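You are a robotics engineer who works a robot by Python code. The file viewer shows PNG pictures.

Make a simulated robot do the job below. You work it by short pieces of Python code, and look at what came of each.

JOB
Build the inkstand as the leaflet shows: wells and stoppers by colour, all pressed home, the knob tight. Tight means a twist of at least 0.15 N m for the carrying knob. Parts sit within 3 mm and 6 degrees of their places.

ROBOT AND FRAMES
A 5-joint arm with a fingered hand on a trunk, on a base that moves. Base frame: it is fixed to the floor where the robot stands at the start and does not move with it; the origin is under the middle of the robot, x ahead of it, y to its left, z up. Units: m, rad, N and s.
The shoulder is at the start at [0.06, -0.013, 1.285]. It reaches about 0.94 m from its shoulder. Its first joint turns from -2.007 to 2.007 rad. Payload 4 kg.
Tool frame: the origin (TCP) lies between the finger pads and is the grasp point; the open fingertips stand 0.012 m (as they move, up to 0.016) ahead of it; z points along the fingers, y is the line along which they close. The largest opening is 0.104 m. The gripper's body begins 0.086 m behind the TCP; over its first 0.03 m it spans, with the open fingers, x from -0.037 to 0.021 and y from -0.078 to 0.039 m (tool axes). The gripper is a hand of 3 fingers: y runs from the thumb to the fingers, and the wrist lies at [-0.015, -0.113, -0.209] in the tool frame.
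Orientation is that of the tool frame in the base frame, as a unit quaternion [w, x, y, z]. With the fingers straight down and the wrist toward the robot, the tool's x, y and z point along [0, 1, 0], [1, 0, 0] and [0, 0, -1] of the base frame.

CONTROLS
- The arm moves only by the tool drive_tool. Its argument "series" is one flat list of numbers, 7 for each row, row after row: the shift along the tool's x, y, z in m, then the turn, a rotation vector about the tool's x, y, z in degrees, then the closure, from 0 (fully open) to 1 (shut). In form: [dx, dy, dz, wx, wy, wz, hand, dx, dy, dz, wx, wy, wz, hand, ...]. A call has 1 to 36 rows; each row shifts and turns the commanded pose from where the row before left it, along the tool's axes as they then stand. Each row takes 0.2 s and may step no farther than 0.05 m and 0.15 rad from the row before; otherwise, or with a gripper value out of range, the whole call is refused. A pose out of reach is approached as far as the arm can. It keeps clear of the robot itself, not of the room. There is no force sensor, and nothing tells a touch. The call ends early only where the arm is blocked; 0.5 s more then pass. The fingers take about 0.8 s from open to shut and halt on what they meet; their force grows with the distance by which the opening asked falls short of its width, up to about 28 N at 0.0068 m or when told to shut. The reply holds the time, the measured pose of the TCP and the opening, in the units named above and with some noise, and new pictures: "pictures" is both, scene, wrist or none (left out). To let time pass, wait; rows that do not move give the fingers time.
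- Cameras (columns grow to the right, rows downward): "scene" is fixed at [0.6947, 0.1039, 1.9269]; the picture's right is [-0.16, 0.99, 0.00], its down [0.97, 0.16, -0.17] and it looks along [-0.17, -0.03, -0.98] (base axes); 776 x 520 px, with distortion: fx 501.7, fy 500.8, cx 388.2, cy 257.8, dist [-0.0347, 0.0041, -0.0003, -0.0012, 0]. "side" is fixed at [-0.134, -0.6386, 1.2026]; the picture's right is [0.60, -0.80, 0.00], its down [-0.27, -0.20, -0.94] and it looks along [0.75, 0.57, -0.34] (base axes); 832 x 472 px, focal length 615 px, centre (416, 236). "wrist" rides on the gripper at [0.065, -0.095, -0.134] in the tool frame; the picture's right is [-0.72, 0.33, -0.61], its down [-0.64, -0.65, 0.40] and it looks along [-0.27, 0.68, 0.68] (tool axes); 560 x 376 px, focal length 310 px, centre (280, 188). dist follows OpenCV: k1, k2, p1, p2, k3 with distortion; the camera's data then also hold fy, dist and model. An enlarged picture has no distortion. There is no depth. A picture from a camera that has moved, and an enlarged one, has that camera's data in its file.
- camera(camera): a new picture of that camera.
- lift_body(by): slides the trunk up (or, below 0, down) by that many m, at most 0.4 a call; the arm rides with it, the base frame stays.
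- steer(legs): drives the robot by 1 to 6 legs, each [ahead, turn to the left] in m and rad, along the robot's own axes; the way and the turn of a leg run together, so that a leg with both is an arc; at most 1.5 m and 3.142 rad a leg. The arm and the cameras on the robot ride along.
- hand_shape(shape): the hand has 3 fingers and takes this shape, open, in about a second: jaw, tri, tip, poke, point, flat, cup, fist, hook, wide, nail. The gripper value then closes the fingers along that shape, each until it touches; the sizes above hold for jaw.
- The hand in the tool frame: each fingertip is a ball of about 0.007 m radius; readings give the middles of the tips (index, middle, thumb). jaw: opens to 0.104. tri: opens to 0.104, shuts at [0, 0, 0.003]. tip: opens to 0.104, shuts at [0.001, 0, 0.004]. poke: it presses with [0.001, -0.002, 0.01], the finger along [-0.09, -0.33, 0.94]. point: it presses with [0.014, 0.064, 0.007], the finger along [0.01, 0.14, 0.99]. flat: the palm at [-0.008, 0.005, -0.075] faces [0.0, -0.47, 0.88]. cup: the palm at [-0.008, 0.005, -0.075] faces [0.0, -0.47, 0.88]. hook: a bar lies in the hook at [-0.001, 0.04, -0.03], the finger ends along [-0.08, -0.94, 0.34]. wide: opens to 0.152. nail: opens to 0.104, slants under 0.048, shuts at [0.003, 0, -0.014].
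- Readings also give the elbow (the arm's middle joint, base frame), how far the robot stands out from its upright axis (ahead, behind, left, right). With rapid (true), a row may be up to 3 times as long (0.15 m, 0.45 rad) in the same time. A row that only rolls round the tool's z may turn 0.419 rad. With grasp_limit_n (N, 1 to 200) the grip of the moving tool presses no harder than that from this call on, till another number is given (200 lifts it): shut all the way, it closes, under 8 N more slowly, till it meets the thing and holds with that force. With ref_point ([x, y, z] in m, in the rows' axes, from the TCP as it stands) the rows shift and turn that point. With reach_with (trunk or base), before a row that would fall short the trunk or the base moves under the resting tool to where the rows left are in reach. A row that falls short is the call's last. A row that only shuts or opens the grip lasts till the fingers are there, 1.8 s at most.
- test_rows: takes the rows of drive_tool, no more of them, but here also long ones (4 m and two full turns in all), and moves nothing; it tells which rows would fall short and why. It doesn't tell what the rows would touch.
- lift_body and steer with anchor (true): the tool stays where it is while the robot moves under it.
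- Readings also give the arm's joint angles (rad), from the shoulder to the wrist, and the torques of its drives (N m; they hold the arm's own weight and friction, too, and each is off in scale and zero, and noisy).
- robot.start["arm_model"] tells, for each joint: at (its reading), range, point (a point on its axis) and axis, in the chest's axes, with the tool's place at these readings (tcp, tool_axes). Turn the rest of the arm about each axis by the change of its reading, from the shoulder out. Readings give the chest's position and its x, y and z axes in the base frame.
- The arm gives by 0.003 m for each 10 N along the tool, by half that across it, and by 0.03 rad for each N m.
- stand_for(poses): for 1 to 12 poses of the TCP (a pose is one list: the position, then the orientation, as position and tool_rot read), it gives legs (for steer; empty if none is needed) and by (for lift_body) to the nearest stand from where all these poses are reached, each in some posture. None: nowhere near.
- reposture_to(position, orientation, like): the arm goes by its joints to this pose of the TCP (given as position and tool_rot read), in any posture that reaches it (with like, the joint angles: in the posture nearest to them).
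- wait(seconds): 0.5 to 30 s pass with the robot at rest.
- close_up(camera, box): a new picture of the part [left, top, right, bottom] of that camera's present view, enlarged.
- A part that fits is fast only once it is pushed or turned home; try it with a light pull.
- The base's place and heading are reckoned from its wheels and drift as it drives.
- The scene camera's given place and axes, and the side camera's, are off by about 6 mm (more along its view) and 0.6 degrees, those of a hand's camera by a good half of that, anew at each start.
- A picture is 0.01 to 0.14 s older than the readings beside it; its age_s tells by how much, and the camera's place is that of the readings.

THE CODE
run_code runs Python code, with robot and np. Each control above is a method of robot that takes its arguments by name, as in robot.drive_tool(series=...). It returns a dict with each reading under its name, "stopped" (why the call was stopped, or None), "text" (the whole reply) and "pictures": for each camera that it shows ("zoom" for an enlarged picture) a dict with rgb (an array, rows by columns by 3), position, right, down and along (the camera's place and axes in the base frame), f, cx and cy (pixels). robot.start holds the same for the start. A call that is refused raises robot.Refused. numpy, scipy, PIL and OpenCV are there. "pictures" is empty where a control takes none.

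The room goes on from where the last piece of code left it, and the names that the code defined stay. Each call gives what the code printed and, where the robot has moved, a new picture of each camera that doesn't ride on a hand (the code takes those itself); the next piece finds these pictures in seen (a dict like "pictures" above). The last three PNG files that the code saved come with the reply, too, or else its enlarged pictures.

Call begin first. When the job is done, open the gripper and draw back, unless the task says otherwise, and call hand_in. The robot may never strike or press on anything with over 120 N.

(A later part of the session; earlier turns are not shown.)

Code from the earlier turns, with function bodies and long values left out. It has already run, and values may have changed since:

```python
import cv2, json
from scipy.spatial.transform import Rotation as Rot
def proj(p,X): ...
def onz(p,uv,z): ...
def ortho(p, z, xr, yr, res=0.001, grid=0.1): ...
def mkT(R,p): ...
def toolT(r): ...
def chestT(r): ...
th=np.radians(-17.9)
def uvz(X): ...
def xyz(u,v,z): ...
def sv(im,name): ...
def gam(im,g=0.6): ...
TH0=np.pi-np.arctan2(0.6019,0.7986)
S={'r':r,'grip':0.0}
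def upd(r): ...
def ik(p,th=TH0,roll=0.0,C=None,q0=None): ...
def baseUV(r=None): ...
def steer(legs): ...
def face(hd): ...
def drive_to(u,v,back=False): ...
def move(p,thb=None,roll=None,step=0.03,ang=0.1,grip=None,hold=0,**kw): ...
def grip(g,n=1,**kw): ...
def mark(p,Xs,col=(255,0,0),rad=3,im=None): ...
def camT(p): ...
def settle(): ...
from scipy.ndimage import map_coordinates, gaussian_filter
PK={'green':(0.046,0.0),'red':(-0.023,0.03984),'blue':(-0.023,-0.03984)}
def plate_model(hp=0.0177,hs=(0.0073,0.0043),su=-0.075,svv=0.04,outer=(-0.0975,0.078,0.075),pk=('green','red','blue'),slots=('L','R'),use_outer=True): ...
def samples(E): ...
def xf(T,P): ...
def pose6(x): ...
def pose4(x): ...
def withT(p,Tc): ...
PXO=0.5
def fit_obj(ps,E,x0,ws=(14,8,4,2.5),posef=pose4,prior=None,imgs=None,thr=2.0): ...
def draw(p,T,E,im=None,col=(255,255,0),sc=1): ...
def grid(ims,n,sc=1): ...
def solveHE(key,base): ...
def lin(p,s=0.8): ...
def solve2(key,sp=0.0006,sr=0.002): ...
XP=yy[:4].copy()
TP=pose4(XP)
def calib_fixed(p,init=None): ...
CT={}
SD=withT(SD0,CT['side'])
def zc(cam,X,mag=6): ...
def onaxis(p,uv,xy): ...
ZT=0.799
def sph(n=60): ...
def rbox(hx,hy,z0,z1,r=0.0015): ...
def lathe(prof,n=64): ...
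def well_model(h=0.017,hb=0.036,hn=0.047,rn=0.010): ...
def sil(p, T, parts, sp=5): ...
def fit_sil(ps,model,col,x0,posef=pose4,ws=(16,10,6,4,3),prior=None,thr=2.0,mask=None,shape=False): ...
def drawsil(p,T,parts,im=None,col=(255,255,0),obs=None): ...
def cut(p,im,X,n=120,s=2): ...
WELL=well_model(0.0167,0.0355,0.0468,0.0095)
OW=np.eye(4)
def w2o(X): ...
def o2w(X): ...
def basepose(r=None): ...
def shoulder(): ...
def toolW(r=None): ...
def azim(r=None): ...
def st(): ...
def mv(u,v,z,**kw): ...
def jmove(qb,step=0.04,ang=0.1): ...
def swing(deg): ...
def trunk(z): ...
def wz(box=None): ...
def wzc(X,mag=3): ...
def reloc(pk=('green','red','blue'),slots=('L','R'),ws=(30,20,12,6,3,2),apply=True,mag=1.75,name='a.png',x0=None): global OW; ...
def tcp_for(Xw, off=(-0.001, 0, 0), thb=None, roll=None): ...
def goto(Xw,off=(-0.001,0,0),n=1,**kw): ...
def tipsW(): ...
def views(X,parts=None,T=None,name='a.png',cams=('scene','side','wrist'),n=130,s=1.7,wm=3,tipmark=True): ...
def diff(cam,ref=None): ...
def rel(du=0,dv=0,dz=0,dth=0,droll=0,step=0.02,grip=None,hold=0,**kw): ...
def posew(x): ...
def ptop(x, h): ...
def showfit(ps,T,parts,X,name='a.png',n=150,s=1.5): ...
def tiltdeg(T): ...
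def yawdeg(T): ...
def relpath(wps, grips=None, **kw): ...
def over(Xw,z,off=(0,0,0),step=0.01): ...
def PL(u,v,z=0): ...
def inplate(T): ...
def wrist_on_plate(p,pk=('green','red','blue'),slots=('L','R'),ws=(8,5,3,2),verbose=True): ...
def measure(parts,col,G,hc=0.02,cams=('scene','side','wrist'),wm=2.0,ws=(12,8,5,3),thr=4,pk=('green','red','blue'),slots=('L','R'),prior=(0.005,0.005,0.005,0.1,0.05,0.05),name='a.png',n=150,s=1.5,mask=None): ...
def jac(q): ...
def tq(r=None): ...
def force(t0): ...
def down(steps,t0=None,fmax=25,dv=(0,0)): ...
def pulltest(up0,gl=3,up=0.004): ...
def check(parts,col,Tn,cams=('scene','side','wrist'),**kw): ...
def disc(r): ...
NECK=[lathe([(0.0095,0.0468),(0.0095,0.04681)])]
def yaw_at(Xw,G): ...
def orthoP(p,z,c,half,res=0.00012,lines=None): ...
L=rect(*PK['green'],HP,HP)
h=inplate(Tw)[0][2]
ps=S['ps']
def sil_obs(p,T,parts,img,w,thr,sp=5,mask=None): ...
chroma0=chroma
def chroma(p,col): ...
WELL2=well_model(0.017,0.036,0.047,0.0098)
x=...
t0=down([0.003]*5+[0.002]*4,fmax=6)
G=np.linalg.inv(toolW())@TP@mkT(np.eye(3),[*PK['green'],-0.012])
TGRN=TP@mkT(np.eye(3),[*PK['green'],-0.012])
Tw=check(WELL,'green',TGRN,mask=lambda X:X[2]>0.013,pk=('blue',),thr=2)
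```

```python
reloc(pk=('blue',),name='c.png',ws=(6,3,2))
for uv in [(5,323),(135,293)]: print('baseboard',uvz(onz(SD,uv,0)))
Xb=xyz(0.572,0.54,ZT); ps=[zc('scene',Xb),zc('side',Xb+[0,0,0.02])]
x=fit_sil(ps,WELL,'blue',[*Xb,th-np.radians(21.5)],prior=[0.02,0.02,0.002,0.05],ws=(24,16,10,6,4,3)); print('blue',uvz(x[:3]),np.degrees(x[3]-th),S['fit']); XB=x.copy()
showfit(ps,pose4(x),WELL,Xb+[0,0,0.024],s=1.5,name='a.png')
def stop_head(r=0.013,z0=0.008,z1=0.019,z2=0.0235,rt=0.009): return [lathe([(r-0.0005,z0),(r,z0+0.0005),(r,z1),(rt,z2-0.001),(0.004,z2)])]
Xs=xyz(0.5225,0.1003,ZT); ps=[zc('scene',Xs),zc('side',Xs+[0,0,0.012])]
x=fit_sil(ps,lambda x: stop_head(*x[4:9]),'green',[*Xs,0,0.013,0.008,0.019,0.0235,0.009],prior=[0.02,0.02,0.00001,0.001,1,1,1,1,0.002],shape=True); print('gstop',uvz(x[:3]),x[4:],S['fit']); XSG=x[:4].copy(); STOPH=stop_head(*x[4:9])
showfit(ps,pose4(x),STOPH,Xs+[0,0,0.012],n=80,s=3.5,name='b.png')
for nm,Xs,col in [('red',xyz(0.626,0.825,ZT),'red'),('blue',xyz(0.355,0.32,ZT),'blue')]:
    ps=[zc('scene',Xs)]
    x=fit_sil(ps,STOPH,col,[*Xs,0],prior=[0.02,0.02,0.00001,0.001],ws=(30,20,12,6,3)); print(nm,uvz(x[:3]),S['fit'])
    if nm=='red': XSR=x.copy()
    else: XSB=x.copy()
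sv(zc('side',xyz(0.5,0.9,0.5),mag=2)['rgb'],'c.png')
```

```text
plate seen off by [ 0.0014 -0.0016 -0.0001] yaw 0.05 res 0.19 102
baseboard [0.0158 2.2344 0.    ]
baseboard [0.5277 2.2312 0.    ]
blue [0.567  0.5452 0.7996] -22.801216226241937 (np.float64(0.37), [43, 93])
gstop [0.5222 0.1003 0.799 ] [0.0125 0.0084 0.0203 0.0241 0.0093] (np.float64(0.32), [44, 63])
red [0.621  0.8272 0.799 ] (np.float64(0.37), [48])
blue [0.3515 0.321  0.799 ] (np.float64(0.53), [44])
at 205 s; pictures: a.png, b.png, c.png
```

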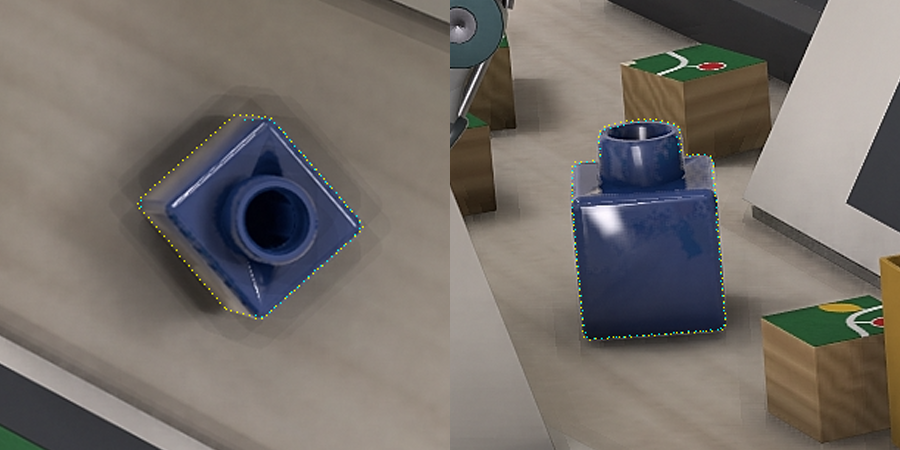

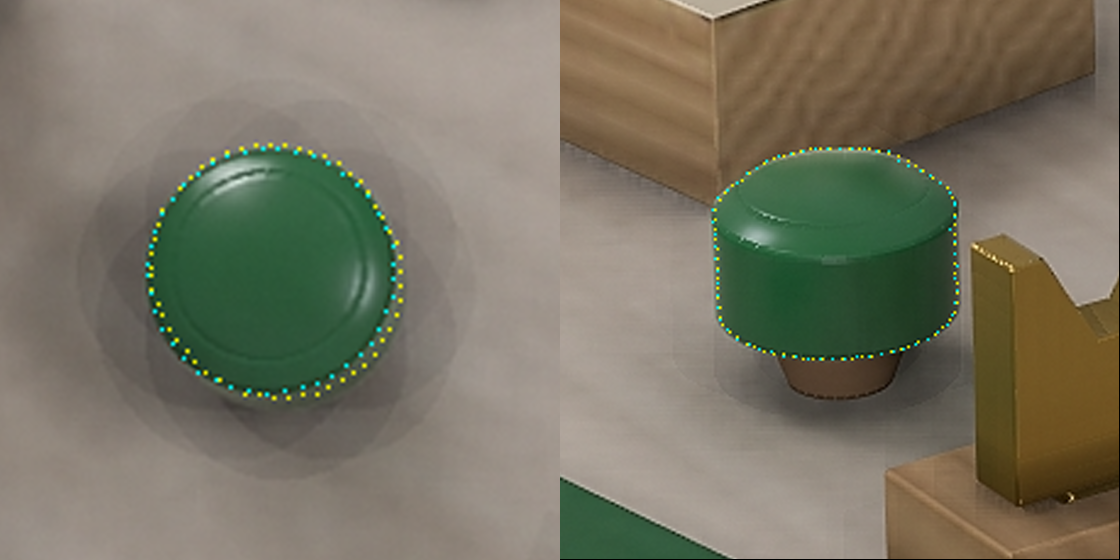

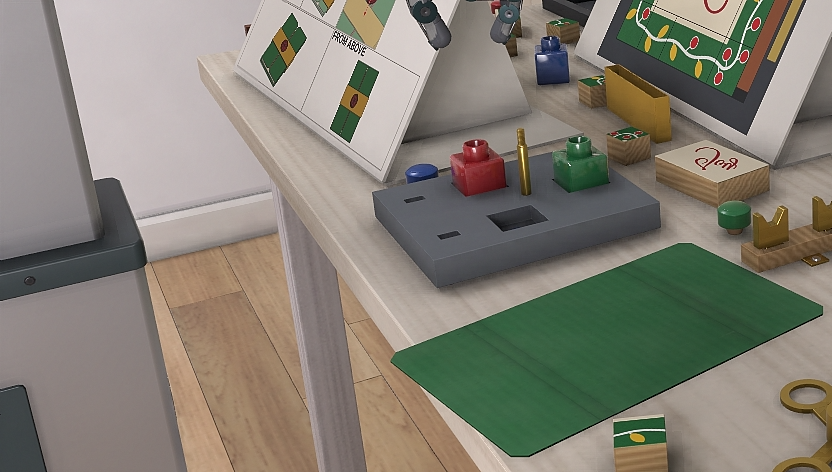

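```python
def travel(z=1.15,rad=0.42,j0=90,tr=1.43):
    trunk(tr); C=chestT(S['r']); t=toolT(S['r'])[:3,3]
    if t[2]<z-0.005: move(np.array([t[0],t[1],z]),thb=TH0,roll=0.)
    a=np.radians(-j0); pc=np.array([0.06+rad*np.cos(a)-0.015*np.sin(a),rad*np.sin(a)+0.015*np.cos(a),0]); p=xf(C,pc)[0]; p[2]=z
    q,ok=ik(p,TH0,0.); assert ok,q; jmove(q)
def legs_to(u,v,back=False):
    drive_to(u,v,back); print('gap',S['r']['finger_gap'])
mv(0.40,0.22,0.97); travel(); st()
legs_to(-0.13,0.62); legs_to(-0.11,1.23); face(0); st()
```

```text
t 209.9 tcp [0.419  0.2976 1.1503] az -0.4 z-axis [-0.0019 -0.006  -1.    ] gap 0.0236 base [-0.0046  0.2296 89.2579] trunk 1.4313 J [ 1.576  0.545  2.412 -0.459 -0.01 ] tq [  0.7  -12.35  -2.77  -0.69   0.06]
base [ -0.1335   0.6372 107.5521]
gap 0.0236
base [-0.1171  1.2179 88.2427]
gap 0.0236
t 223.8 tcp [-0.0401  0.7948  1.1493] az -89.4 z-axis [-0.0063  0.0009 -1.    ] gap 0.0236 base [-0.1175  1.2166  0.4357] trunk 1.4297 J [ 1.574  0.548  2.414 -0.464 -0.007] tq [  0.91 -13.01  -2.56  -0.71   0.01]
at 224 s; pictures: scene, side
```

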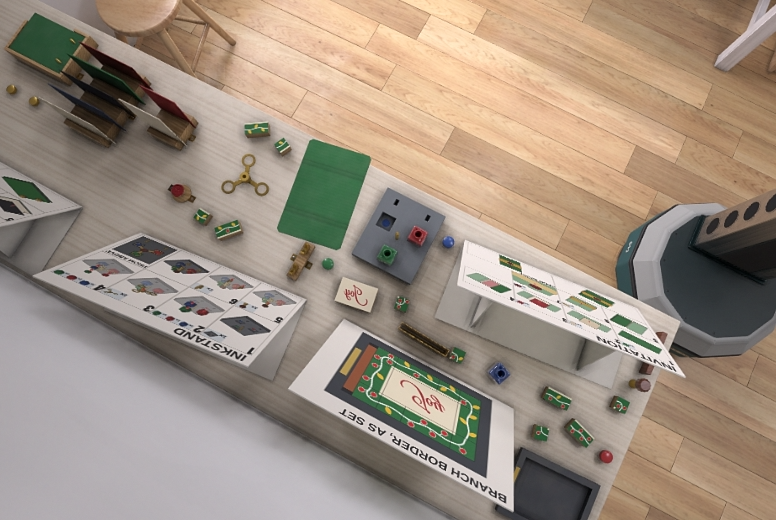

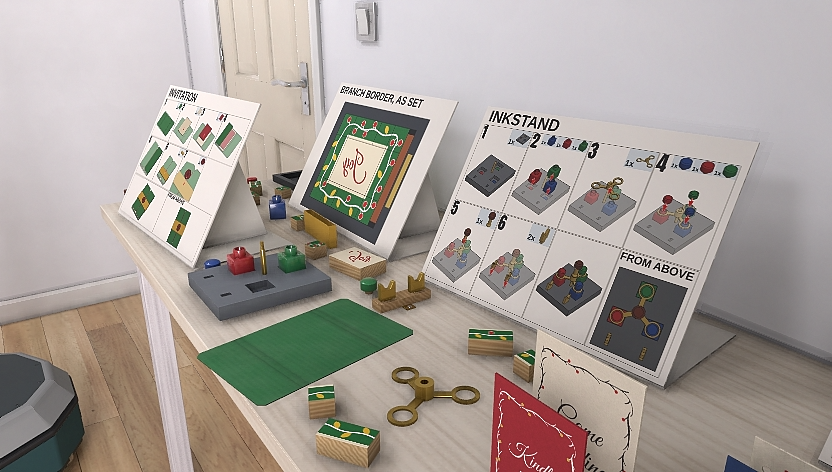

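```python
def fullpic(cam): return withT(robot.camera(camera=cam)['pictures'][cam],CT[cam])
def basecheck(name='a.png'):
    b=basepose(); a=np.linspace(0,2*np.pi,40); ims=[]
    for cam in ('scene','side'):
        p=fullpic(cam); im=None
        for z,col in ((0.0,(255,0,0)),(0.2,(255,255,0))):
            im=mark(p,np.stack([b[0]+0.286*np.cos(a),b[1]+0.286*np.sin(a),np.full(40,z)],1),col,1,im)
        ims.append(mark(p,tipsW(),im=im))
    sv(grid(ims,1),name)
basecheck()
```

```text
at 224 s; pictures: a.png
```

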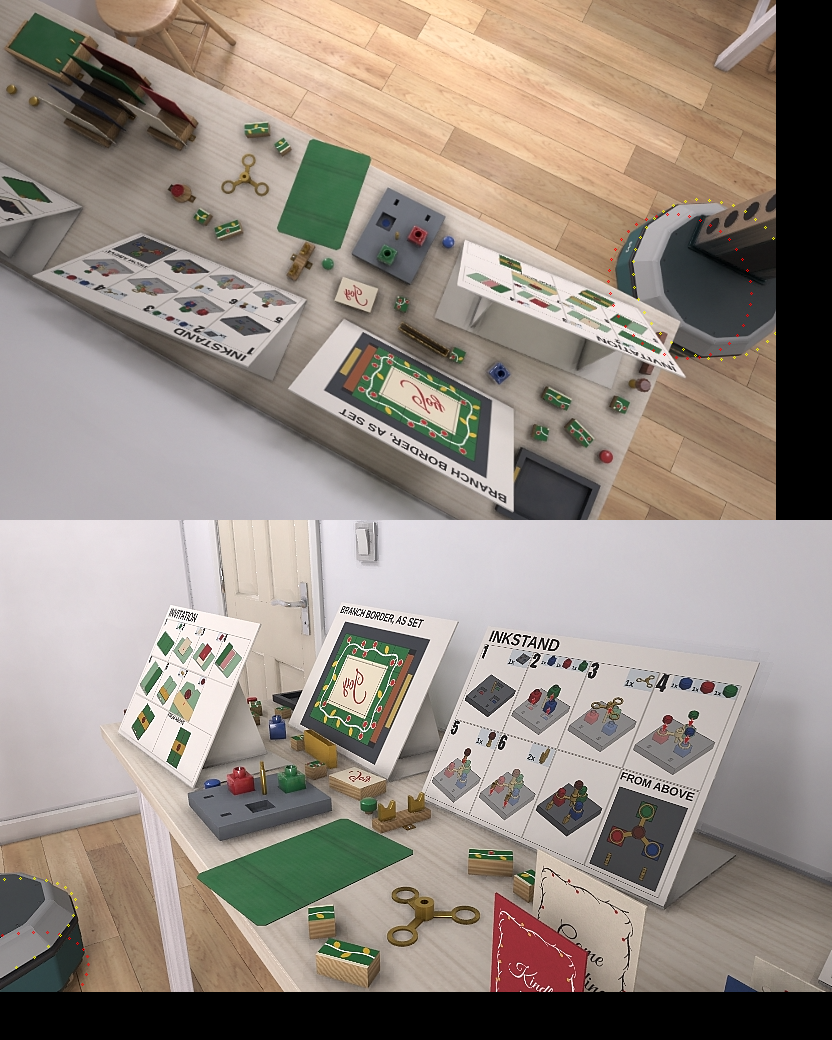

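```python
legs_to(0.45,1.22); st()
p=wz(); LM=[XB[:3]+[0,0,0.047],XSR[:3]+[0,0,0.024]]
sv(cv2.resize(mark(p,LM),None,fx=1.5,fy=1.5),'a.png'); basecheck('b.png')
```

```text
base [0.4458 1.2226 0.7003]
gap 0.0236
t 226.9 tcp [0.5232 0.8022 1.1498] az -89.3 z-axis [-0.0082  0.0006 -1.    ] gap 0.0236 base [0.4458 1.2226 0.7003] trunk 1.4314 J [ 1.576  0.548  2.414 -0.464 -0.009] tq [  1.51 -12.57  -2.54  -0.69  -0.01]
at 227 s; pictures: scene, side, a.png, b.png
```

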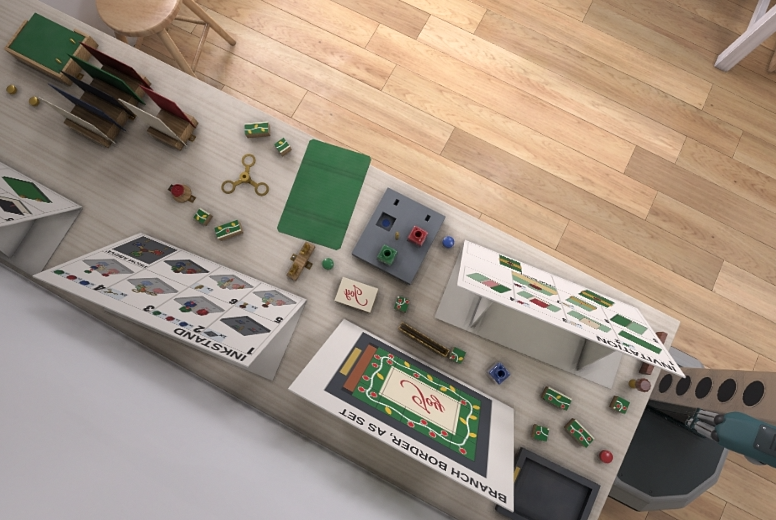

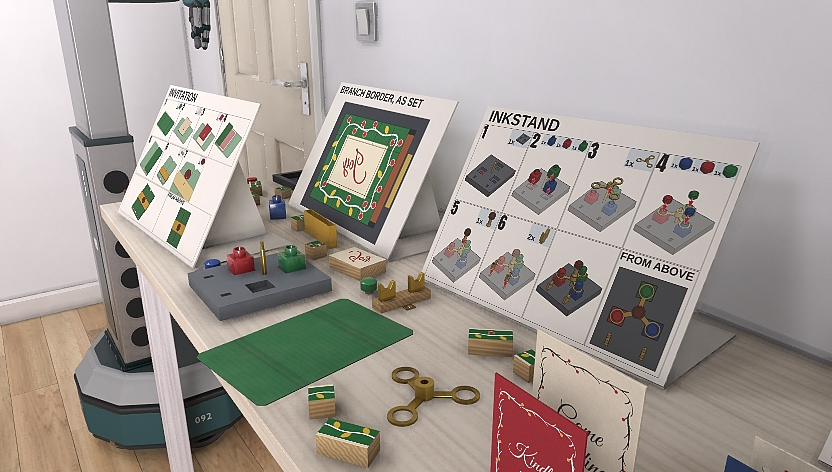

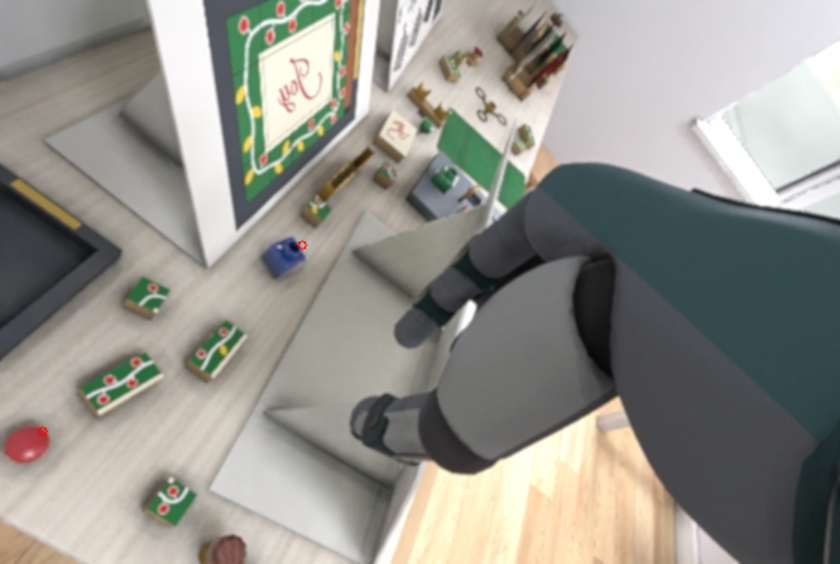

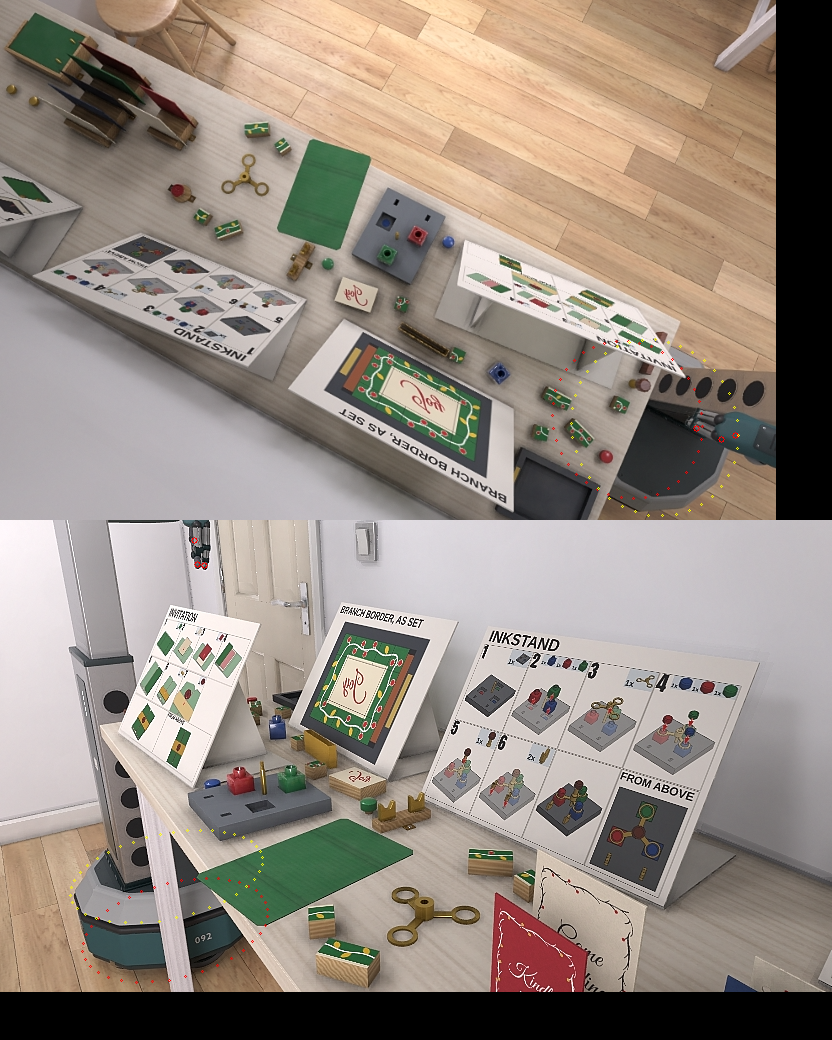

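```python
def blob(p,col,near,thr=25):
    c=chroma(p,col); m=(c>thr).astype(np.uint8); n,lab,stt,cen=cv2.connectedComponentsWithStats(m)
    u=proj(p,near); ks=[k for k in range(1,n) if stt[k,4]>150]
    k=min(ks,key=lambda k:np.linalg.norm(cen[k]-u)/np.sqrt(stt[k,4])); return cen[k]+0.5
def locate(parts,col,X4,hc,mag=4,fix_yaw=True,thr=25):
    p=wzc(X4[:3]+[0,0,hc],mag); X=onz(p,blob(p,col,X4[:3]+[0,0,hc],thr),X4[2]+hc)
    x=fit_sil([p],parts,col,[X[0],X[1],X4[2],X4[3]],prior=[0.02,0.02,0.00001,0.001 if fix_yaw else 0.1],ws=(12,8,5,3))
    return x,p,drawsil(p,pose4(x),parts,obs=S['obs'][0])
def reloc_pts(seen_,true_):
    global OW
    a=np.array(seen_)[:,:2]; b=np.array(true_)[:,:2]; ca,cb=a.mean(0),b.mean(0); A=a-ca; B=b-cb
    ang=np.arctan2((A[:,0]*B[:,1]-A[:,1]*B[:,0]).sum(),(A*B).sum()) if len(a)>1 else 0
    R=Rot.from_rotvec([0,0,ang]).as_matrix(); D=mkT(R,np.append(cb,0)-R@np.append(ca,0))
    print('reloc shift',uvz(np.append(cb-ca,0)),'yaw %.2f'%np.degrees(ang),'res',np.abs(xf(D,np.c_[a,np.zeros(len(a))])[:,:2]-b).max().round(4)); OW=D@OW
xb,p1,i1=locate(WELL,'blue',XB,0.022); xr,p2,i2=locate(STOPH,'red',XSR,0.017)
reloc_pts([xb,xr],[XB,XSR]); sv(grid([i1,i2],2),'a.png')
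mv(0.57,0.86,1.12); trunk(1.33); mv(0.55,0.88,0.95); settle(); st()
p=wz(); sv(cv2.resize(mark(p,LM),None,fx=1.5,fy=1.5),'b.png')
```

```text
reloc shift [-0.0021 -0.0104  0.    ] yaw -0.61 res 0.0
Traceback (most recent call last):
  File "code59", line 17, in <module>
    mv(0.57,0.86,1.12); trunk(1.33); mv(0.55,0.88,0.95); settle(); st()
    ~~^^^^^^^^^^^^^^^^
  File "code22", line 13, in mv
    def mv(u,v,z,**kw): return move(w2o(xyz(u,v,z)),**kw)
                               ~~~~^^^^^^^^^^^^^^^^^^^^^^
  File "code13", line 14, in move
    qs=lpath(np.array(r['position']),tha,ra,np.array(p,float),thb,roll,step=step,ang=ang,q0=q)
  File "code10", line 8, in lpath
    if not ok and i>0: raise Exception('unreachable at %.2f %s'%(s,q))
                       ^^^^^^^^^^^^^^^^^^^^^^^^^^^^^^^^^^^^^^^^^^^^^^^
Exception: unreachable at 1.00 [ 1.443   0.6214  2.5767 -0.7023  0.    ]
at 227 s; pictures: a.png
```

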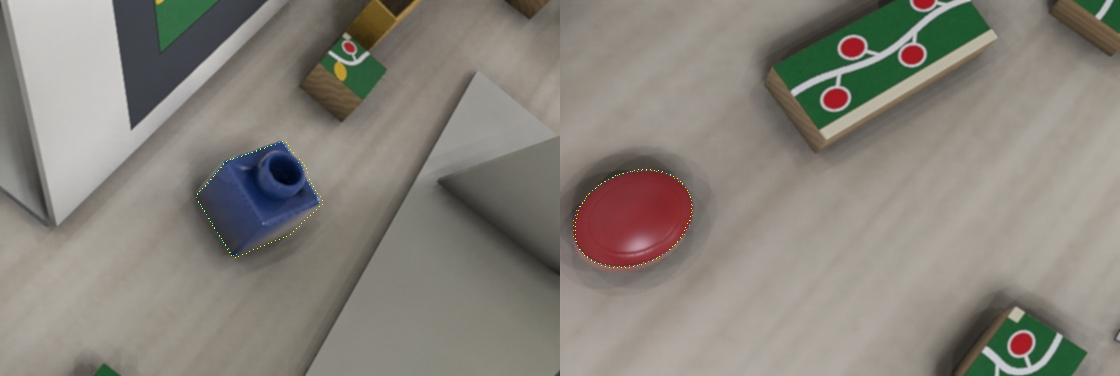

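```python
mv(0.58,0.79,1.15); mv(0.58,0.79,1.05); trunk(1.29); st()
pk1=wzc(xyz(0.45,0.828,0.83),3)
grip(0.66,2); mv(0.575,0.62,0.90,step=0.025); settle(); st()
xb,p1,i1=locate(WELL,'blue',XB,0.022,mag=3); print(uvz(xb[:3]-XB[:3]),S['fit'])
sv(grid([i1,pk1['rgb']],2),'a.png')
```

```text
t 231.5 tcp [0.5814 0.7901 0.9102] az -82.0 z-axis [ 0.0005 -0.0019 -1.    ] gap 0.0236 base [0.4455 1.2148 0.0843] trunk 1.2891 J [ 1.433  0.894  2.271 -0.668  0.   ] tq [  0.96 -14.71  -1.29  -0.6    0.01]
t 234.7 tcp [0.5767 0.6207 0.9025] az -84.9 z-axis [ 0.0039  0.0008 -1.    ] gap 0.0316 base [0.4455 1.215  0.0843] trunk 1.2891 J [ 1.478  1.058  1.688 -0.248  0.005] tq [  0.85 -19.51  -3.81  -0.78   0.01]
[-0.0007 -0.0013 -0.    ] (np.float64(0.37), [89])
at 235 s; pictures: scene, side, a.png
```

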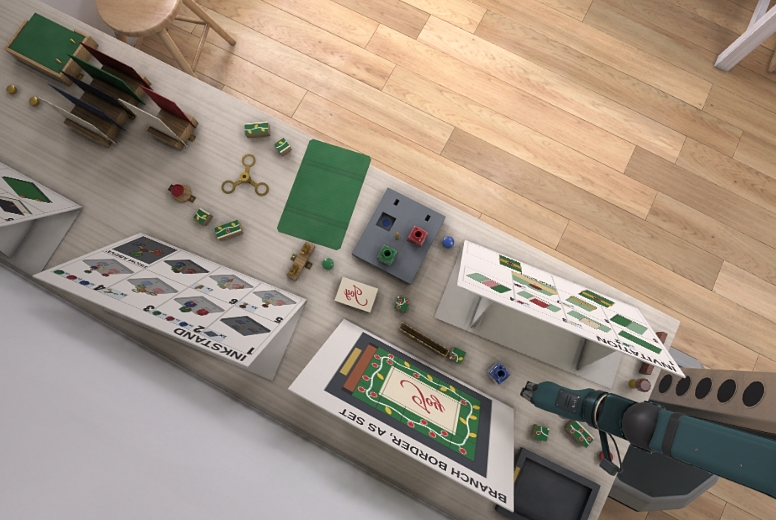

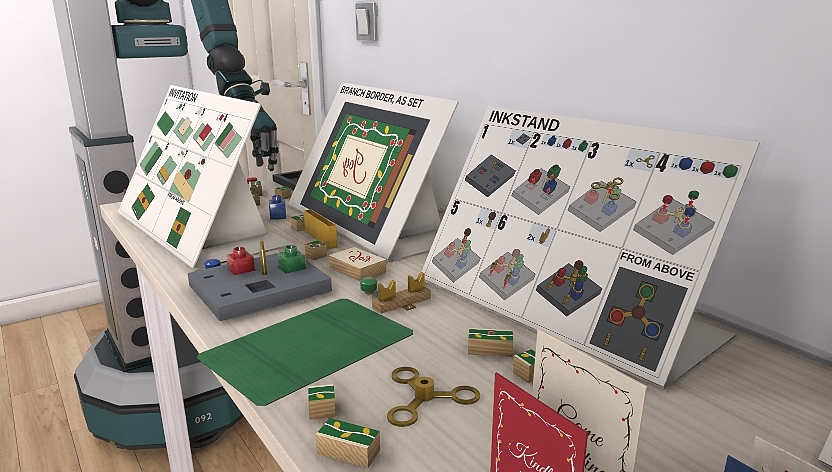

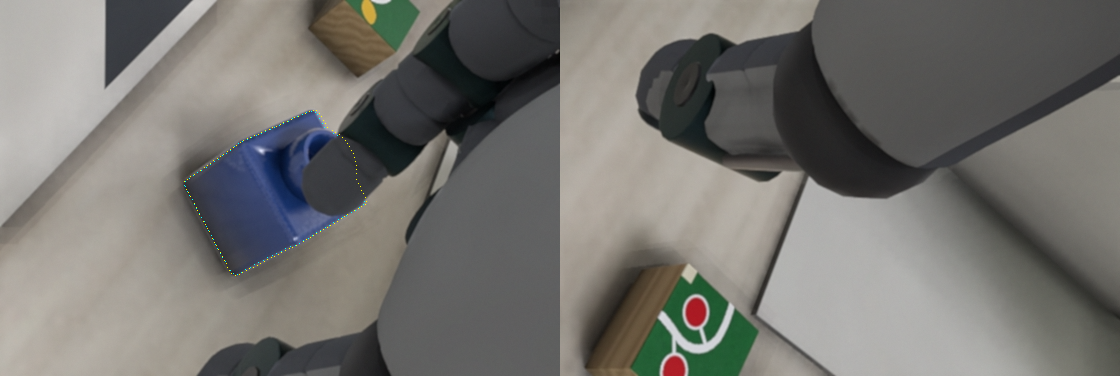

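```python
over(XB,0.875,step=0.015); settle()
xb,p1,i1=locate(WELL,'blue',XB,0.022,mag=2.5); d=uvz(xb[:3]-XB[:3]); print(d,S['fit'])
if np.abs(d).max()<0.003:
    reloc_pts([xb],[XB]); over(XB,0.858,step=0.006); over(XB,0.8475,step=0.006); settle(); st()
ps=views(XB[:3]+[0,0,0.043],NECK,pose4(XB),n=100,s=2.2,wm=3.5)
```

```text
[ 0.001   0.0002 -0.    ] (np.float64(0.38), [79])
reloc shift [-0.001  -0.0002  0.    ] yaw 0.00 res 0.0
t 239.0 tcp [0.5668 0.5461 0.8489] az -86.1 z-axis [ 0.0035  0.0027 -1.    ] gap 0.0316 base [0.4444 1.2147 0.0843] trunk 1.2891 J [ 1.503  1.321  1.26  -0.082  0.002] tq [  0.84 -22.18  -5.01  -0.7    0.03]
at 239 s; pictures: scene, side, a.png
```

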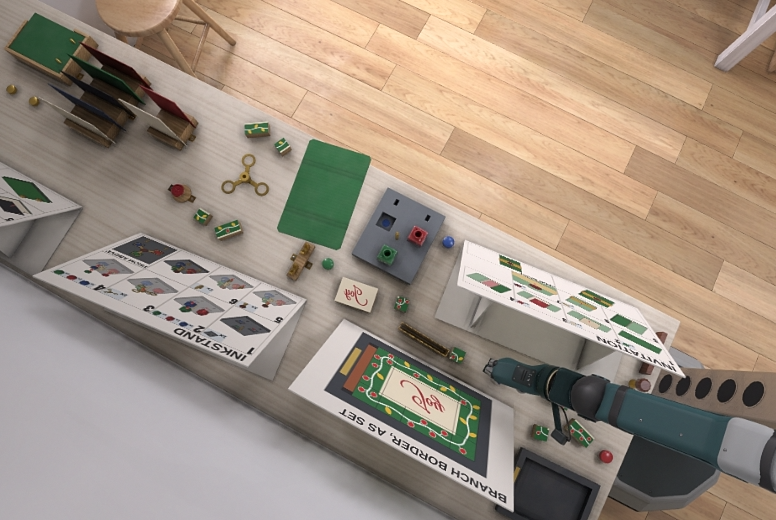

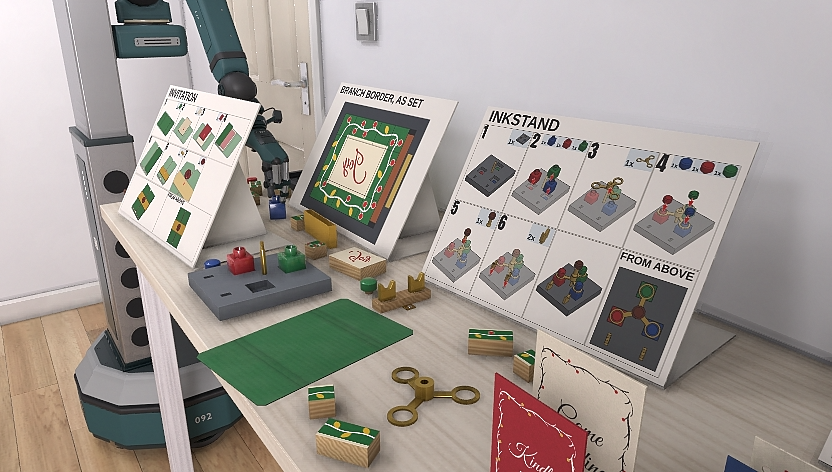

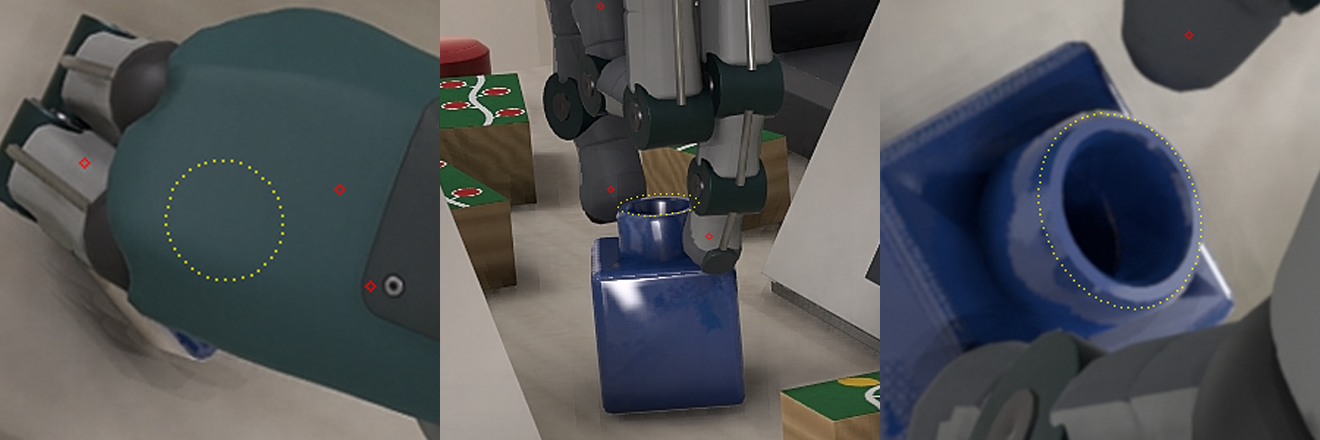

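```python
rel(0,0,-0.0012)
grip(1.0,1,grasp_limit_n=6); print(S['r']['finger_gap']); grip(1.0,2,grasp_limit_n=12); print(S['r']['finger_gap'],S['r']['fingertips'])
G=np.linalg.inv(toolW())@pose4(XB)
rel(0,0,0.012,step=0.004); upd(robot.wait(seconds=3)); st()
T=toolW()@G; ps=views(xf(T,np.array([0,0,0.03]))[0],WELL,T,cams=('side','wrist'),n=120,s=2.2,wm=2.5); print(G)
```

```text
0.0187
0.0177 [[0.0007, 0.0133, 0.0026], [-0.0091, -0.0016, -0.0554], [0.0003, -0.0173, 0.0033]]
t 245.7 tcp [0.5666 0.5471 0.8583] az -86.1 z-axis [ 0.0016  0.0024 -1.    ] gap 0.0156 base [0.4445 1.2146 0.0843] trunk 1.2891 J [ 1.503  1.293  1.285 -0.082  0.002] tq [  1.01 -22.13  -5.14  -0.8    0.01]
[[ 0.8932  0.4497  0.002  -0.0004]
 [ 0.4497 -0.8932 -0.0003  0.0012]
 [ 0.0017  0.0011 -1.      0.049 ]
 [ 0.      0.      0.      1.    ]]
at 246 s; pictures: scene, side, a.png
```

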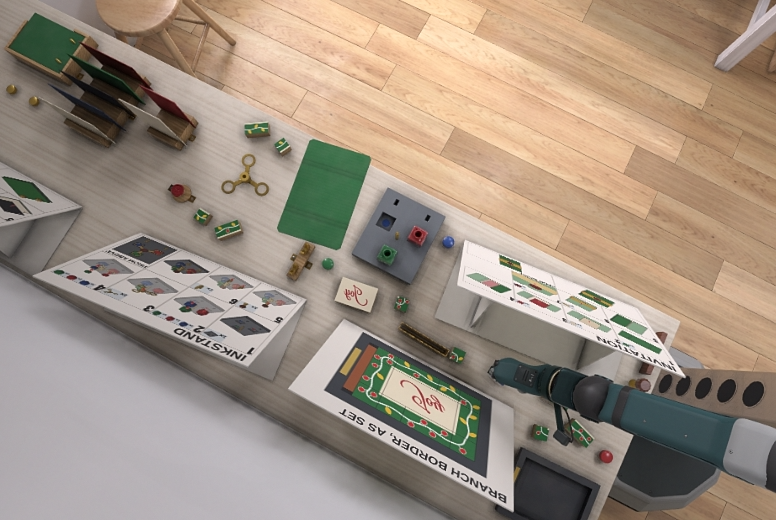

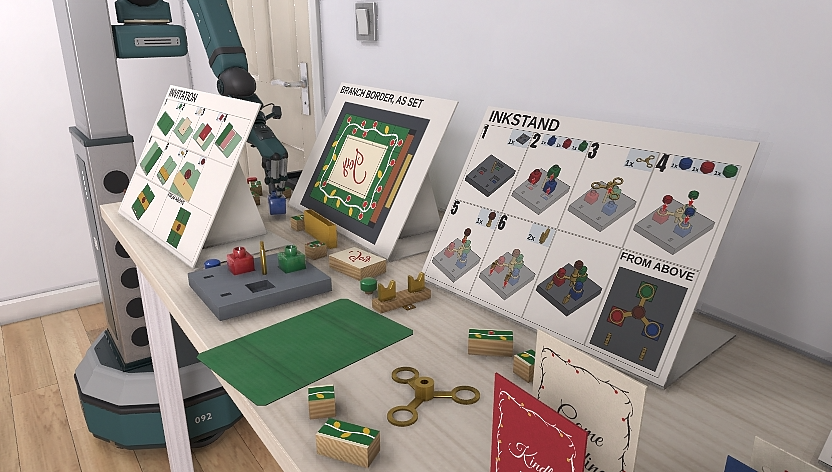

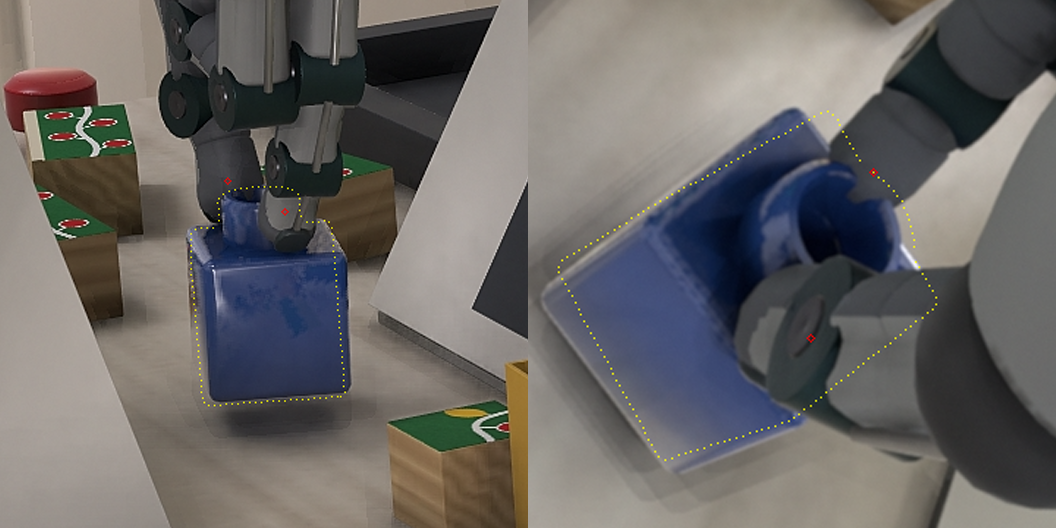

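```python
BOXH=[170,170,370,304]
a=wz(BOXH); upd(robot.wait(seconds=20)); st(); b=wz(BOXH)
def overlay(a,b):
    A=np.asarray(a['rgb'],float).mean(2); B=np.asarray(b['rgb'],float).mean(2); return np.dstack([A,B,B]).clip(0,255).astype(np.uint8)
sv(grid([b['rgb'],gam(overlay(a,b))],2),'a.png'); HOLD=b
```

```text
t 265.7 tcp [0.5666 0.5471 0.8583] az -86.1 z-axis [ 0.0016  0.0024 -1.    ] gap 0.015 base [0.4445 1.2146 0.0843] trunk 1.2891 J [ 1.503  1.293  1.285 -0.082  0.002] tq [  0.83 -22.07  -5.11  -0.78   0.02]
at 266 s; pictures: scene, side, a.png
```

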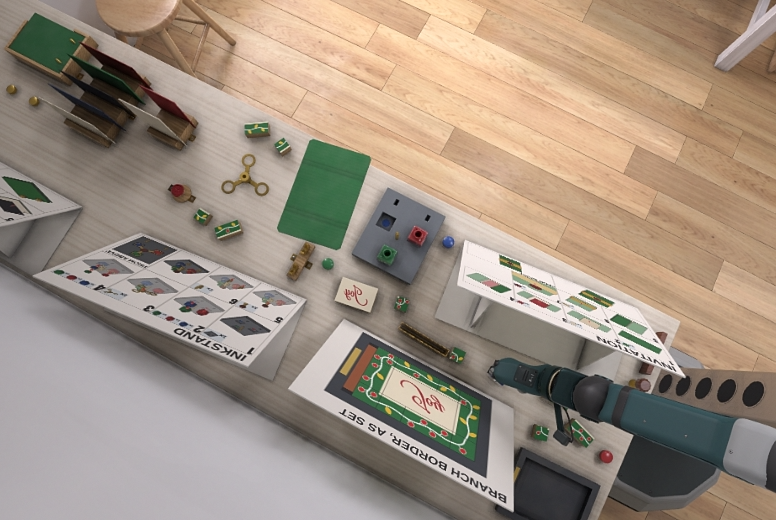

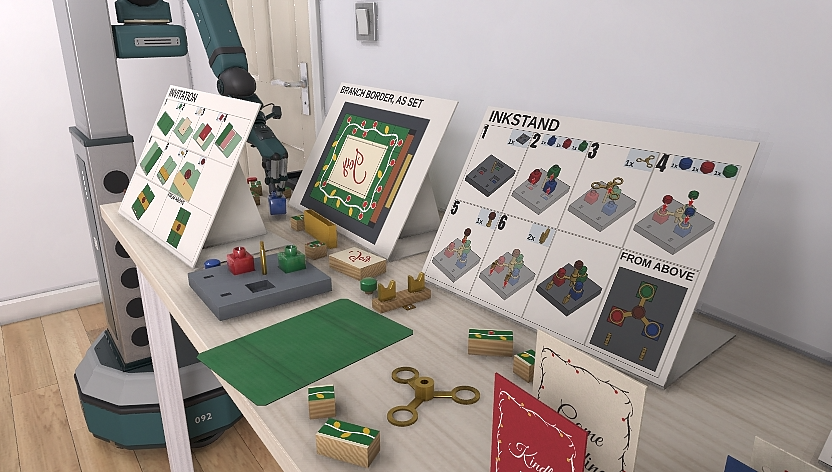

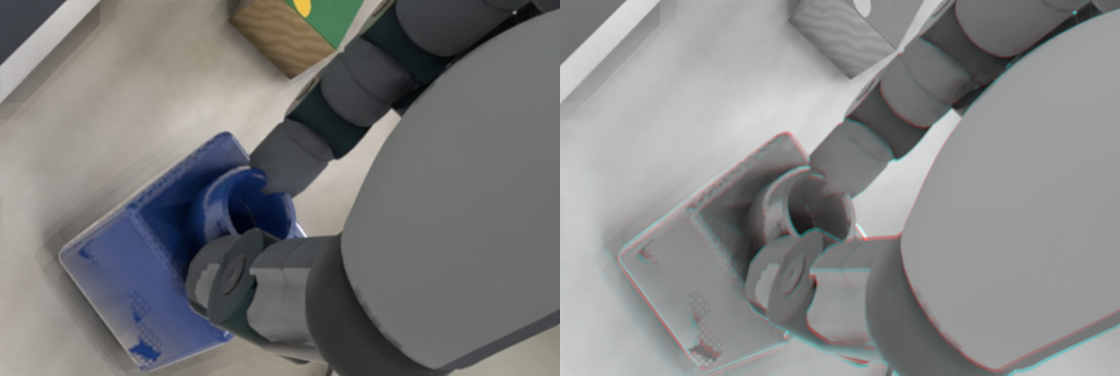

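```python
rel(0,0,0.05,step=0.015); mv(0.575,0.76,0.95,step=0.02); travel(z=1.16); st()
steer([[-0.11-baseUV()[0],0]]); print(baseUV(),S['r']['finger_gap'])
b=wz(BOXH); sv(grid([b['rgb'],gam(overlay(HOLD,b))],2),'a.png')
```

```text
t 273.8 tcp [0.5234 0.7928 1.1583] az -90.0 z-axis [ 0.0056  0.0029 -1.    ] gap 0.0144 base [0.4458 1.2135 0.0843] trunk 1.4284 J [ 1.566  0.511  2.421 -0.433  0.009] tq [  1.18 -13.17  -2.99  -0.76  -0.02]
[-0.1194  1.2106  0.5735] 0.0144
at 277 s; pictures: scene, side, a.png
```

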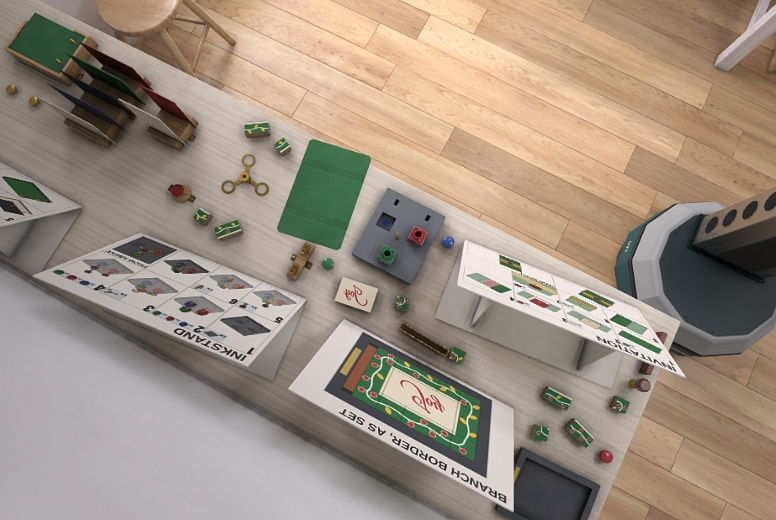

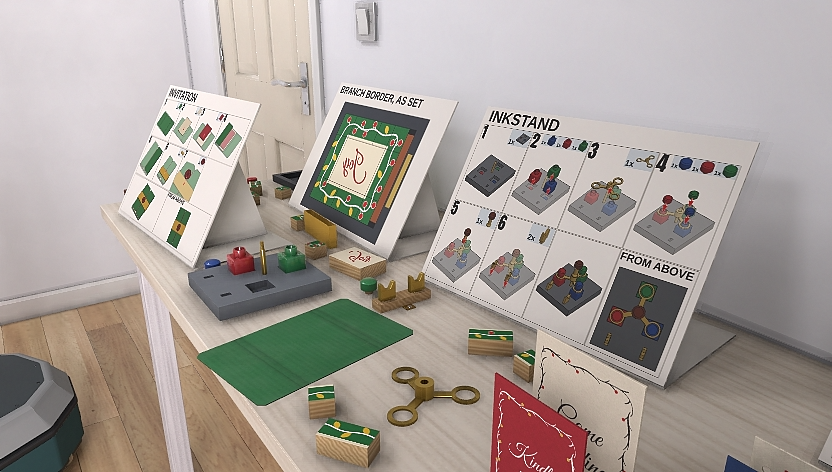

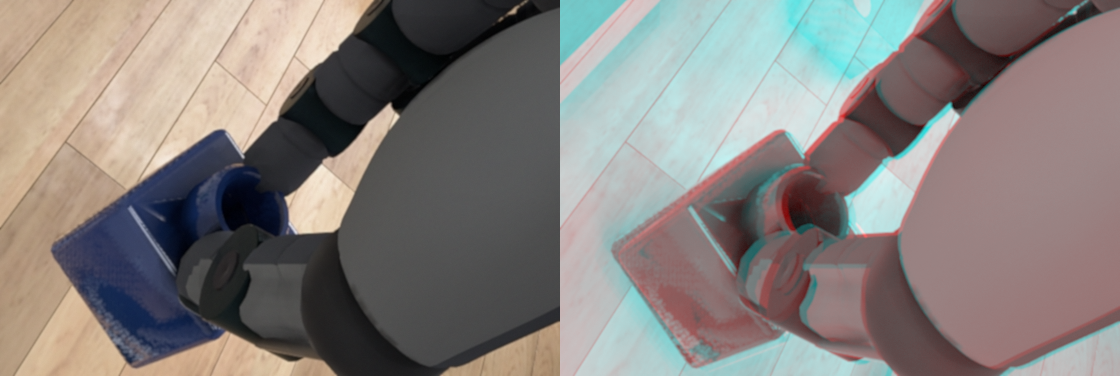

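```python
print(S['r']['fingertips'])
legs_to(-0.11,-0.09,back=True); print(S['r']['fingertips']); st()
mv(0.37,0.03,1.10); trunk(1.31); mv(0.35,0.10,0.97); settle(); reloc(pk=('blue',),ws=(40,30,20,12,6,3,2)); st(); print(S['r']['fingertips'])
b=wz(BOXH); sv(grid([b['rgb'],gam(overlay(HOLD,b))],2),'b.png')
```

```text
[[0.0013, 0.012, 0.004], [-0.0088, -0.0025, -0.059], [0.0018, -0.0164, 0.0033]]
base [-0.1097 -0.0768 89.4483]
gap 0.014
[[0.0013, 0.012, 0.004], [-0.0088, -0.0025, -0.059], [0.002, -0.0153, 0.0032]]
t 287.7 tcp [ 0.3136 -0.0015  1.1592] az -0.6 z-axis [-0.0037  0.0051 -1.    ] gap 0.014 base [-0.1097 -0.0768 89.4483] trunk 1.4282 J [ 1.566  0.513  2.419 -0.431  0.007] tq [  0.74 -12.87  -2.89  -0.8    0.04]
plate seen off by [0.0023 0.0032 0.0003] yaw -1.17 res 0.15 51
t 293.0 tcp [0.3473 0.0974 0.9682] az 13.5 z-axis [-0.0008  0.0027 -1.    ] gap 0.014 base [-0.1055 -0.0893 90.6772] trunk 1.3096 J [ 1.346  0.787  2.201 -0.492  0.003] tq [  0.7  -16.21  -2.42  -0.88   0.04]
[[0.0013, 0.012, 0.004], [-0.0088, -0.0025, -0.059], [0.0028, -0.0157, 0.0034]]
at 293 s; pictures: scene, side, a.png, b.png
```

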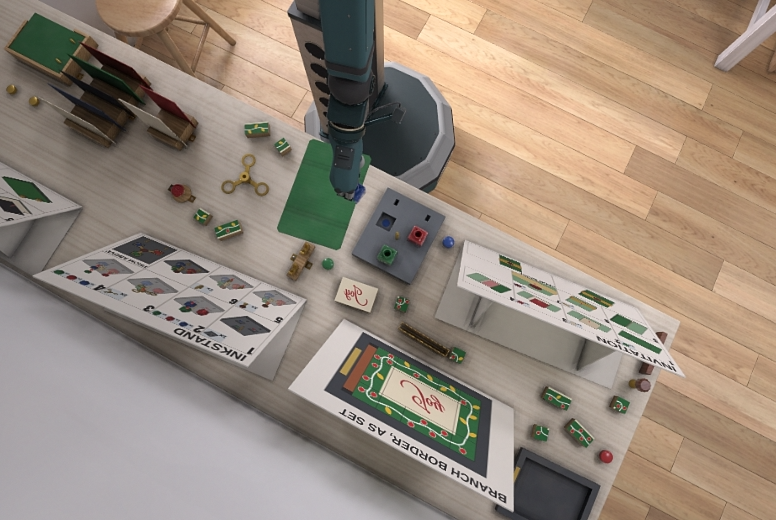

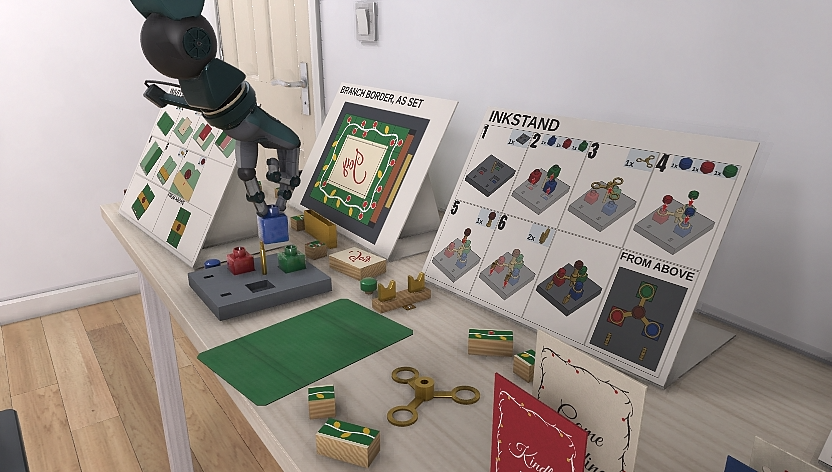

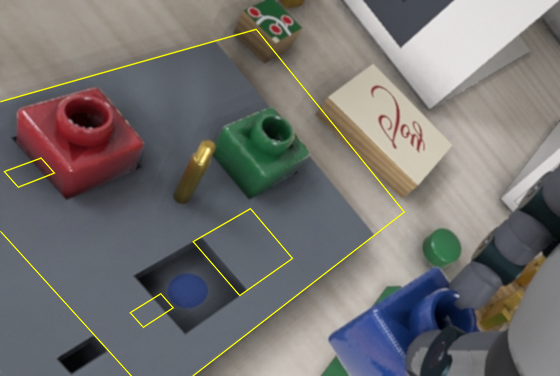

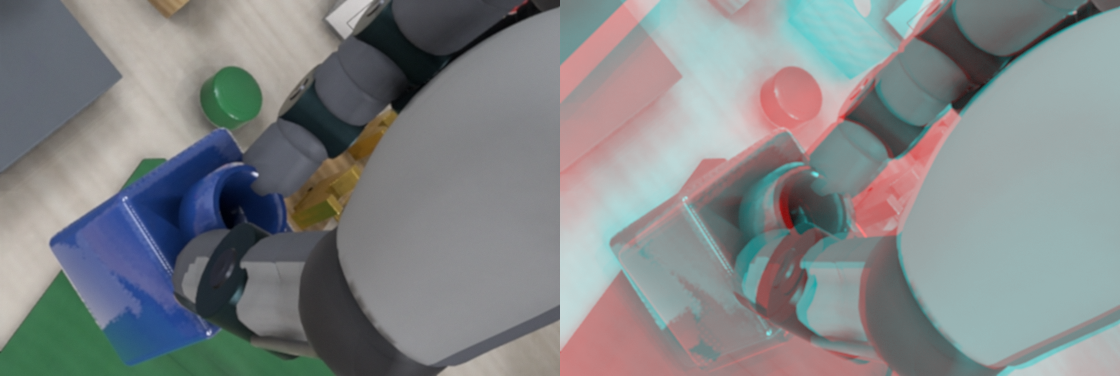

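```python
def coarse(p,E,rng=0.05,yr=3):
    P,D,pol=samples(E); img=lin(p,2.0); gx=cv2.Sobel(img,cv2.CV_64F,1,0)/8; gy=cv2.Sobel(img,cv2.CV_64F,0,1)/8; best=[]
    H,W=img.shape
    for dy in np.radians(np.arange(-yr,yr+0.1,1.0)):
        for du in np.arange(-rng,rng,0.002):
            for dv in np.arange(-rng,rng,0.002):
                x=XP+np.append(xyz(du,dv,0),dy); T=pose4(x); uv=proj(p,xf(T,P)); t=proj(p,xf(T,P+D*1e-3))-uv; t/=np.linalg.norm(t,axis=1)[:,None]
                ok=(uv[:,0]>2)&(uv[:,0]<W-2)&(uv[:,1]>2)&(uv[:,1]<H-2); i=uv[ok].astype(int)
                g=gx[i[:,1],i[:,0]]*t[ok,1]-gy[i[:,1],i[:,0]]*t[ok,0]; g=np.where(pol[ok]==0,np.abs(g),-g)
                best.append((np.clip(g,-1,4).sum(),x))
    return max(best,key=lambda b:b[0])[1]
def reloc2(pk=(),slots=('L','R'),rng=0.05,name='a.png',mag=1.5):
    E=plate_model(hp=0.0176,outer=(-0.098,0.078,0.075),pk=pk,slots=slots)
    x=coarse(wzc(xf(TP,np.array([-0.01,0,0]))[0],mag),E,rng); print('coarse',uvz(x[:3]-XP[:3]),np.degrees(x[3]-XP[3]))
    x[2]=XP[2]; global OW; OW=TP@np.linalg.inv(pose4(x))@OW
    return reloc(pk=pk,slots=slots,ws=(6,4,3,2),name=name,mag=mag)
reloc2(pk=('blue',)); st()
ps=views(toolW()[:3,3],WELL,toolW()@G,name='b.png',n=140,s=1.5)
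```

```text
coarse [-0.03  0.    0.  ] -1.0000000000000013
plate seen off by [-0.0007  0.0003  0.0004] yaw 0.98 res 0.11 87
t 293.0 tcp [0.378  0.0971 0.9682] az 13.5 z-axis [-0.0008  0.0027 -1.    ] gap 0.014 base [-0.0747 -0.0898 90.6968] trunk 1.3096 J [ 1.346  0.787  2.201 -0.492  0.003] tq [  0.7  -16.21  -2.42  -0.88   0.04]
at 293 s; pictures: a.png, b.png
```

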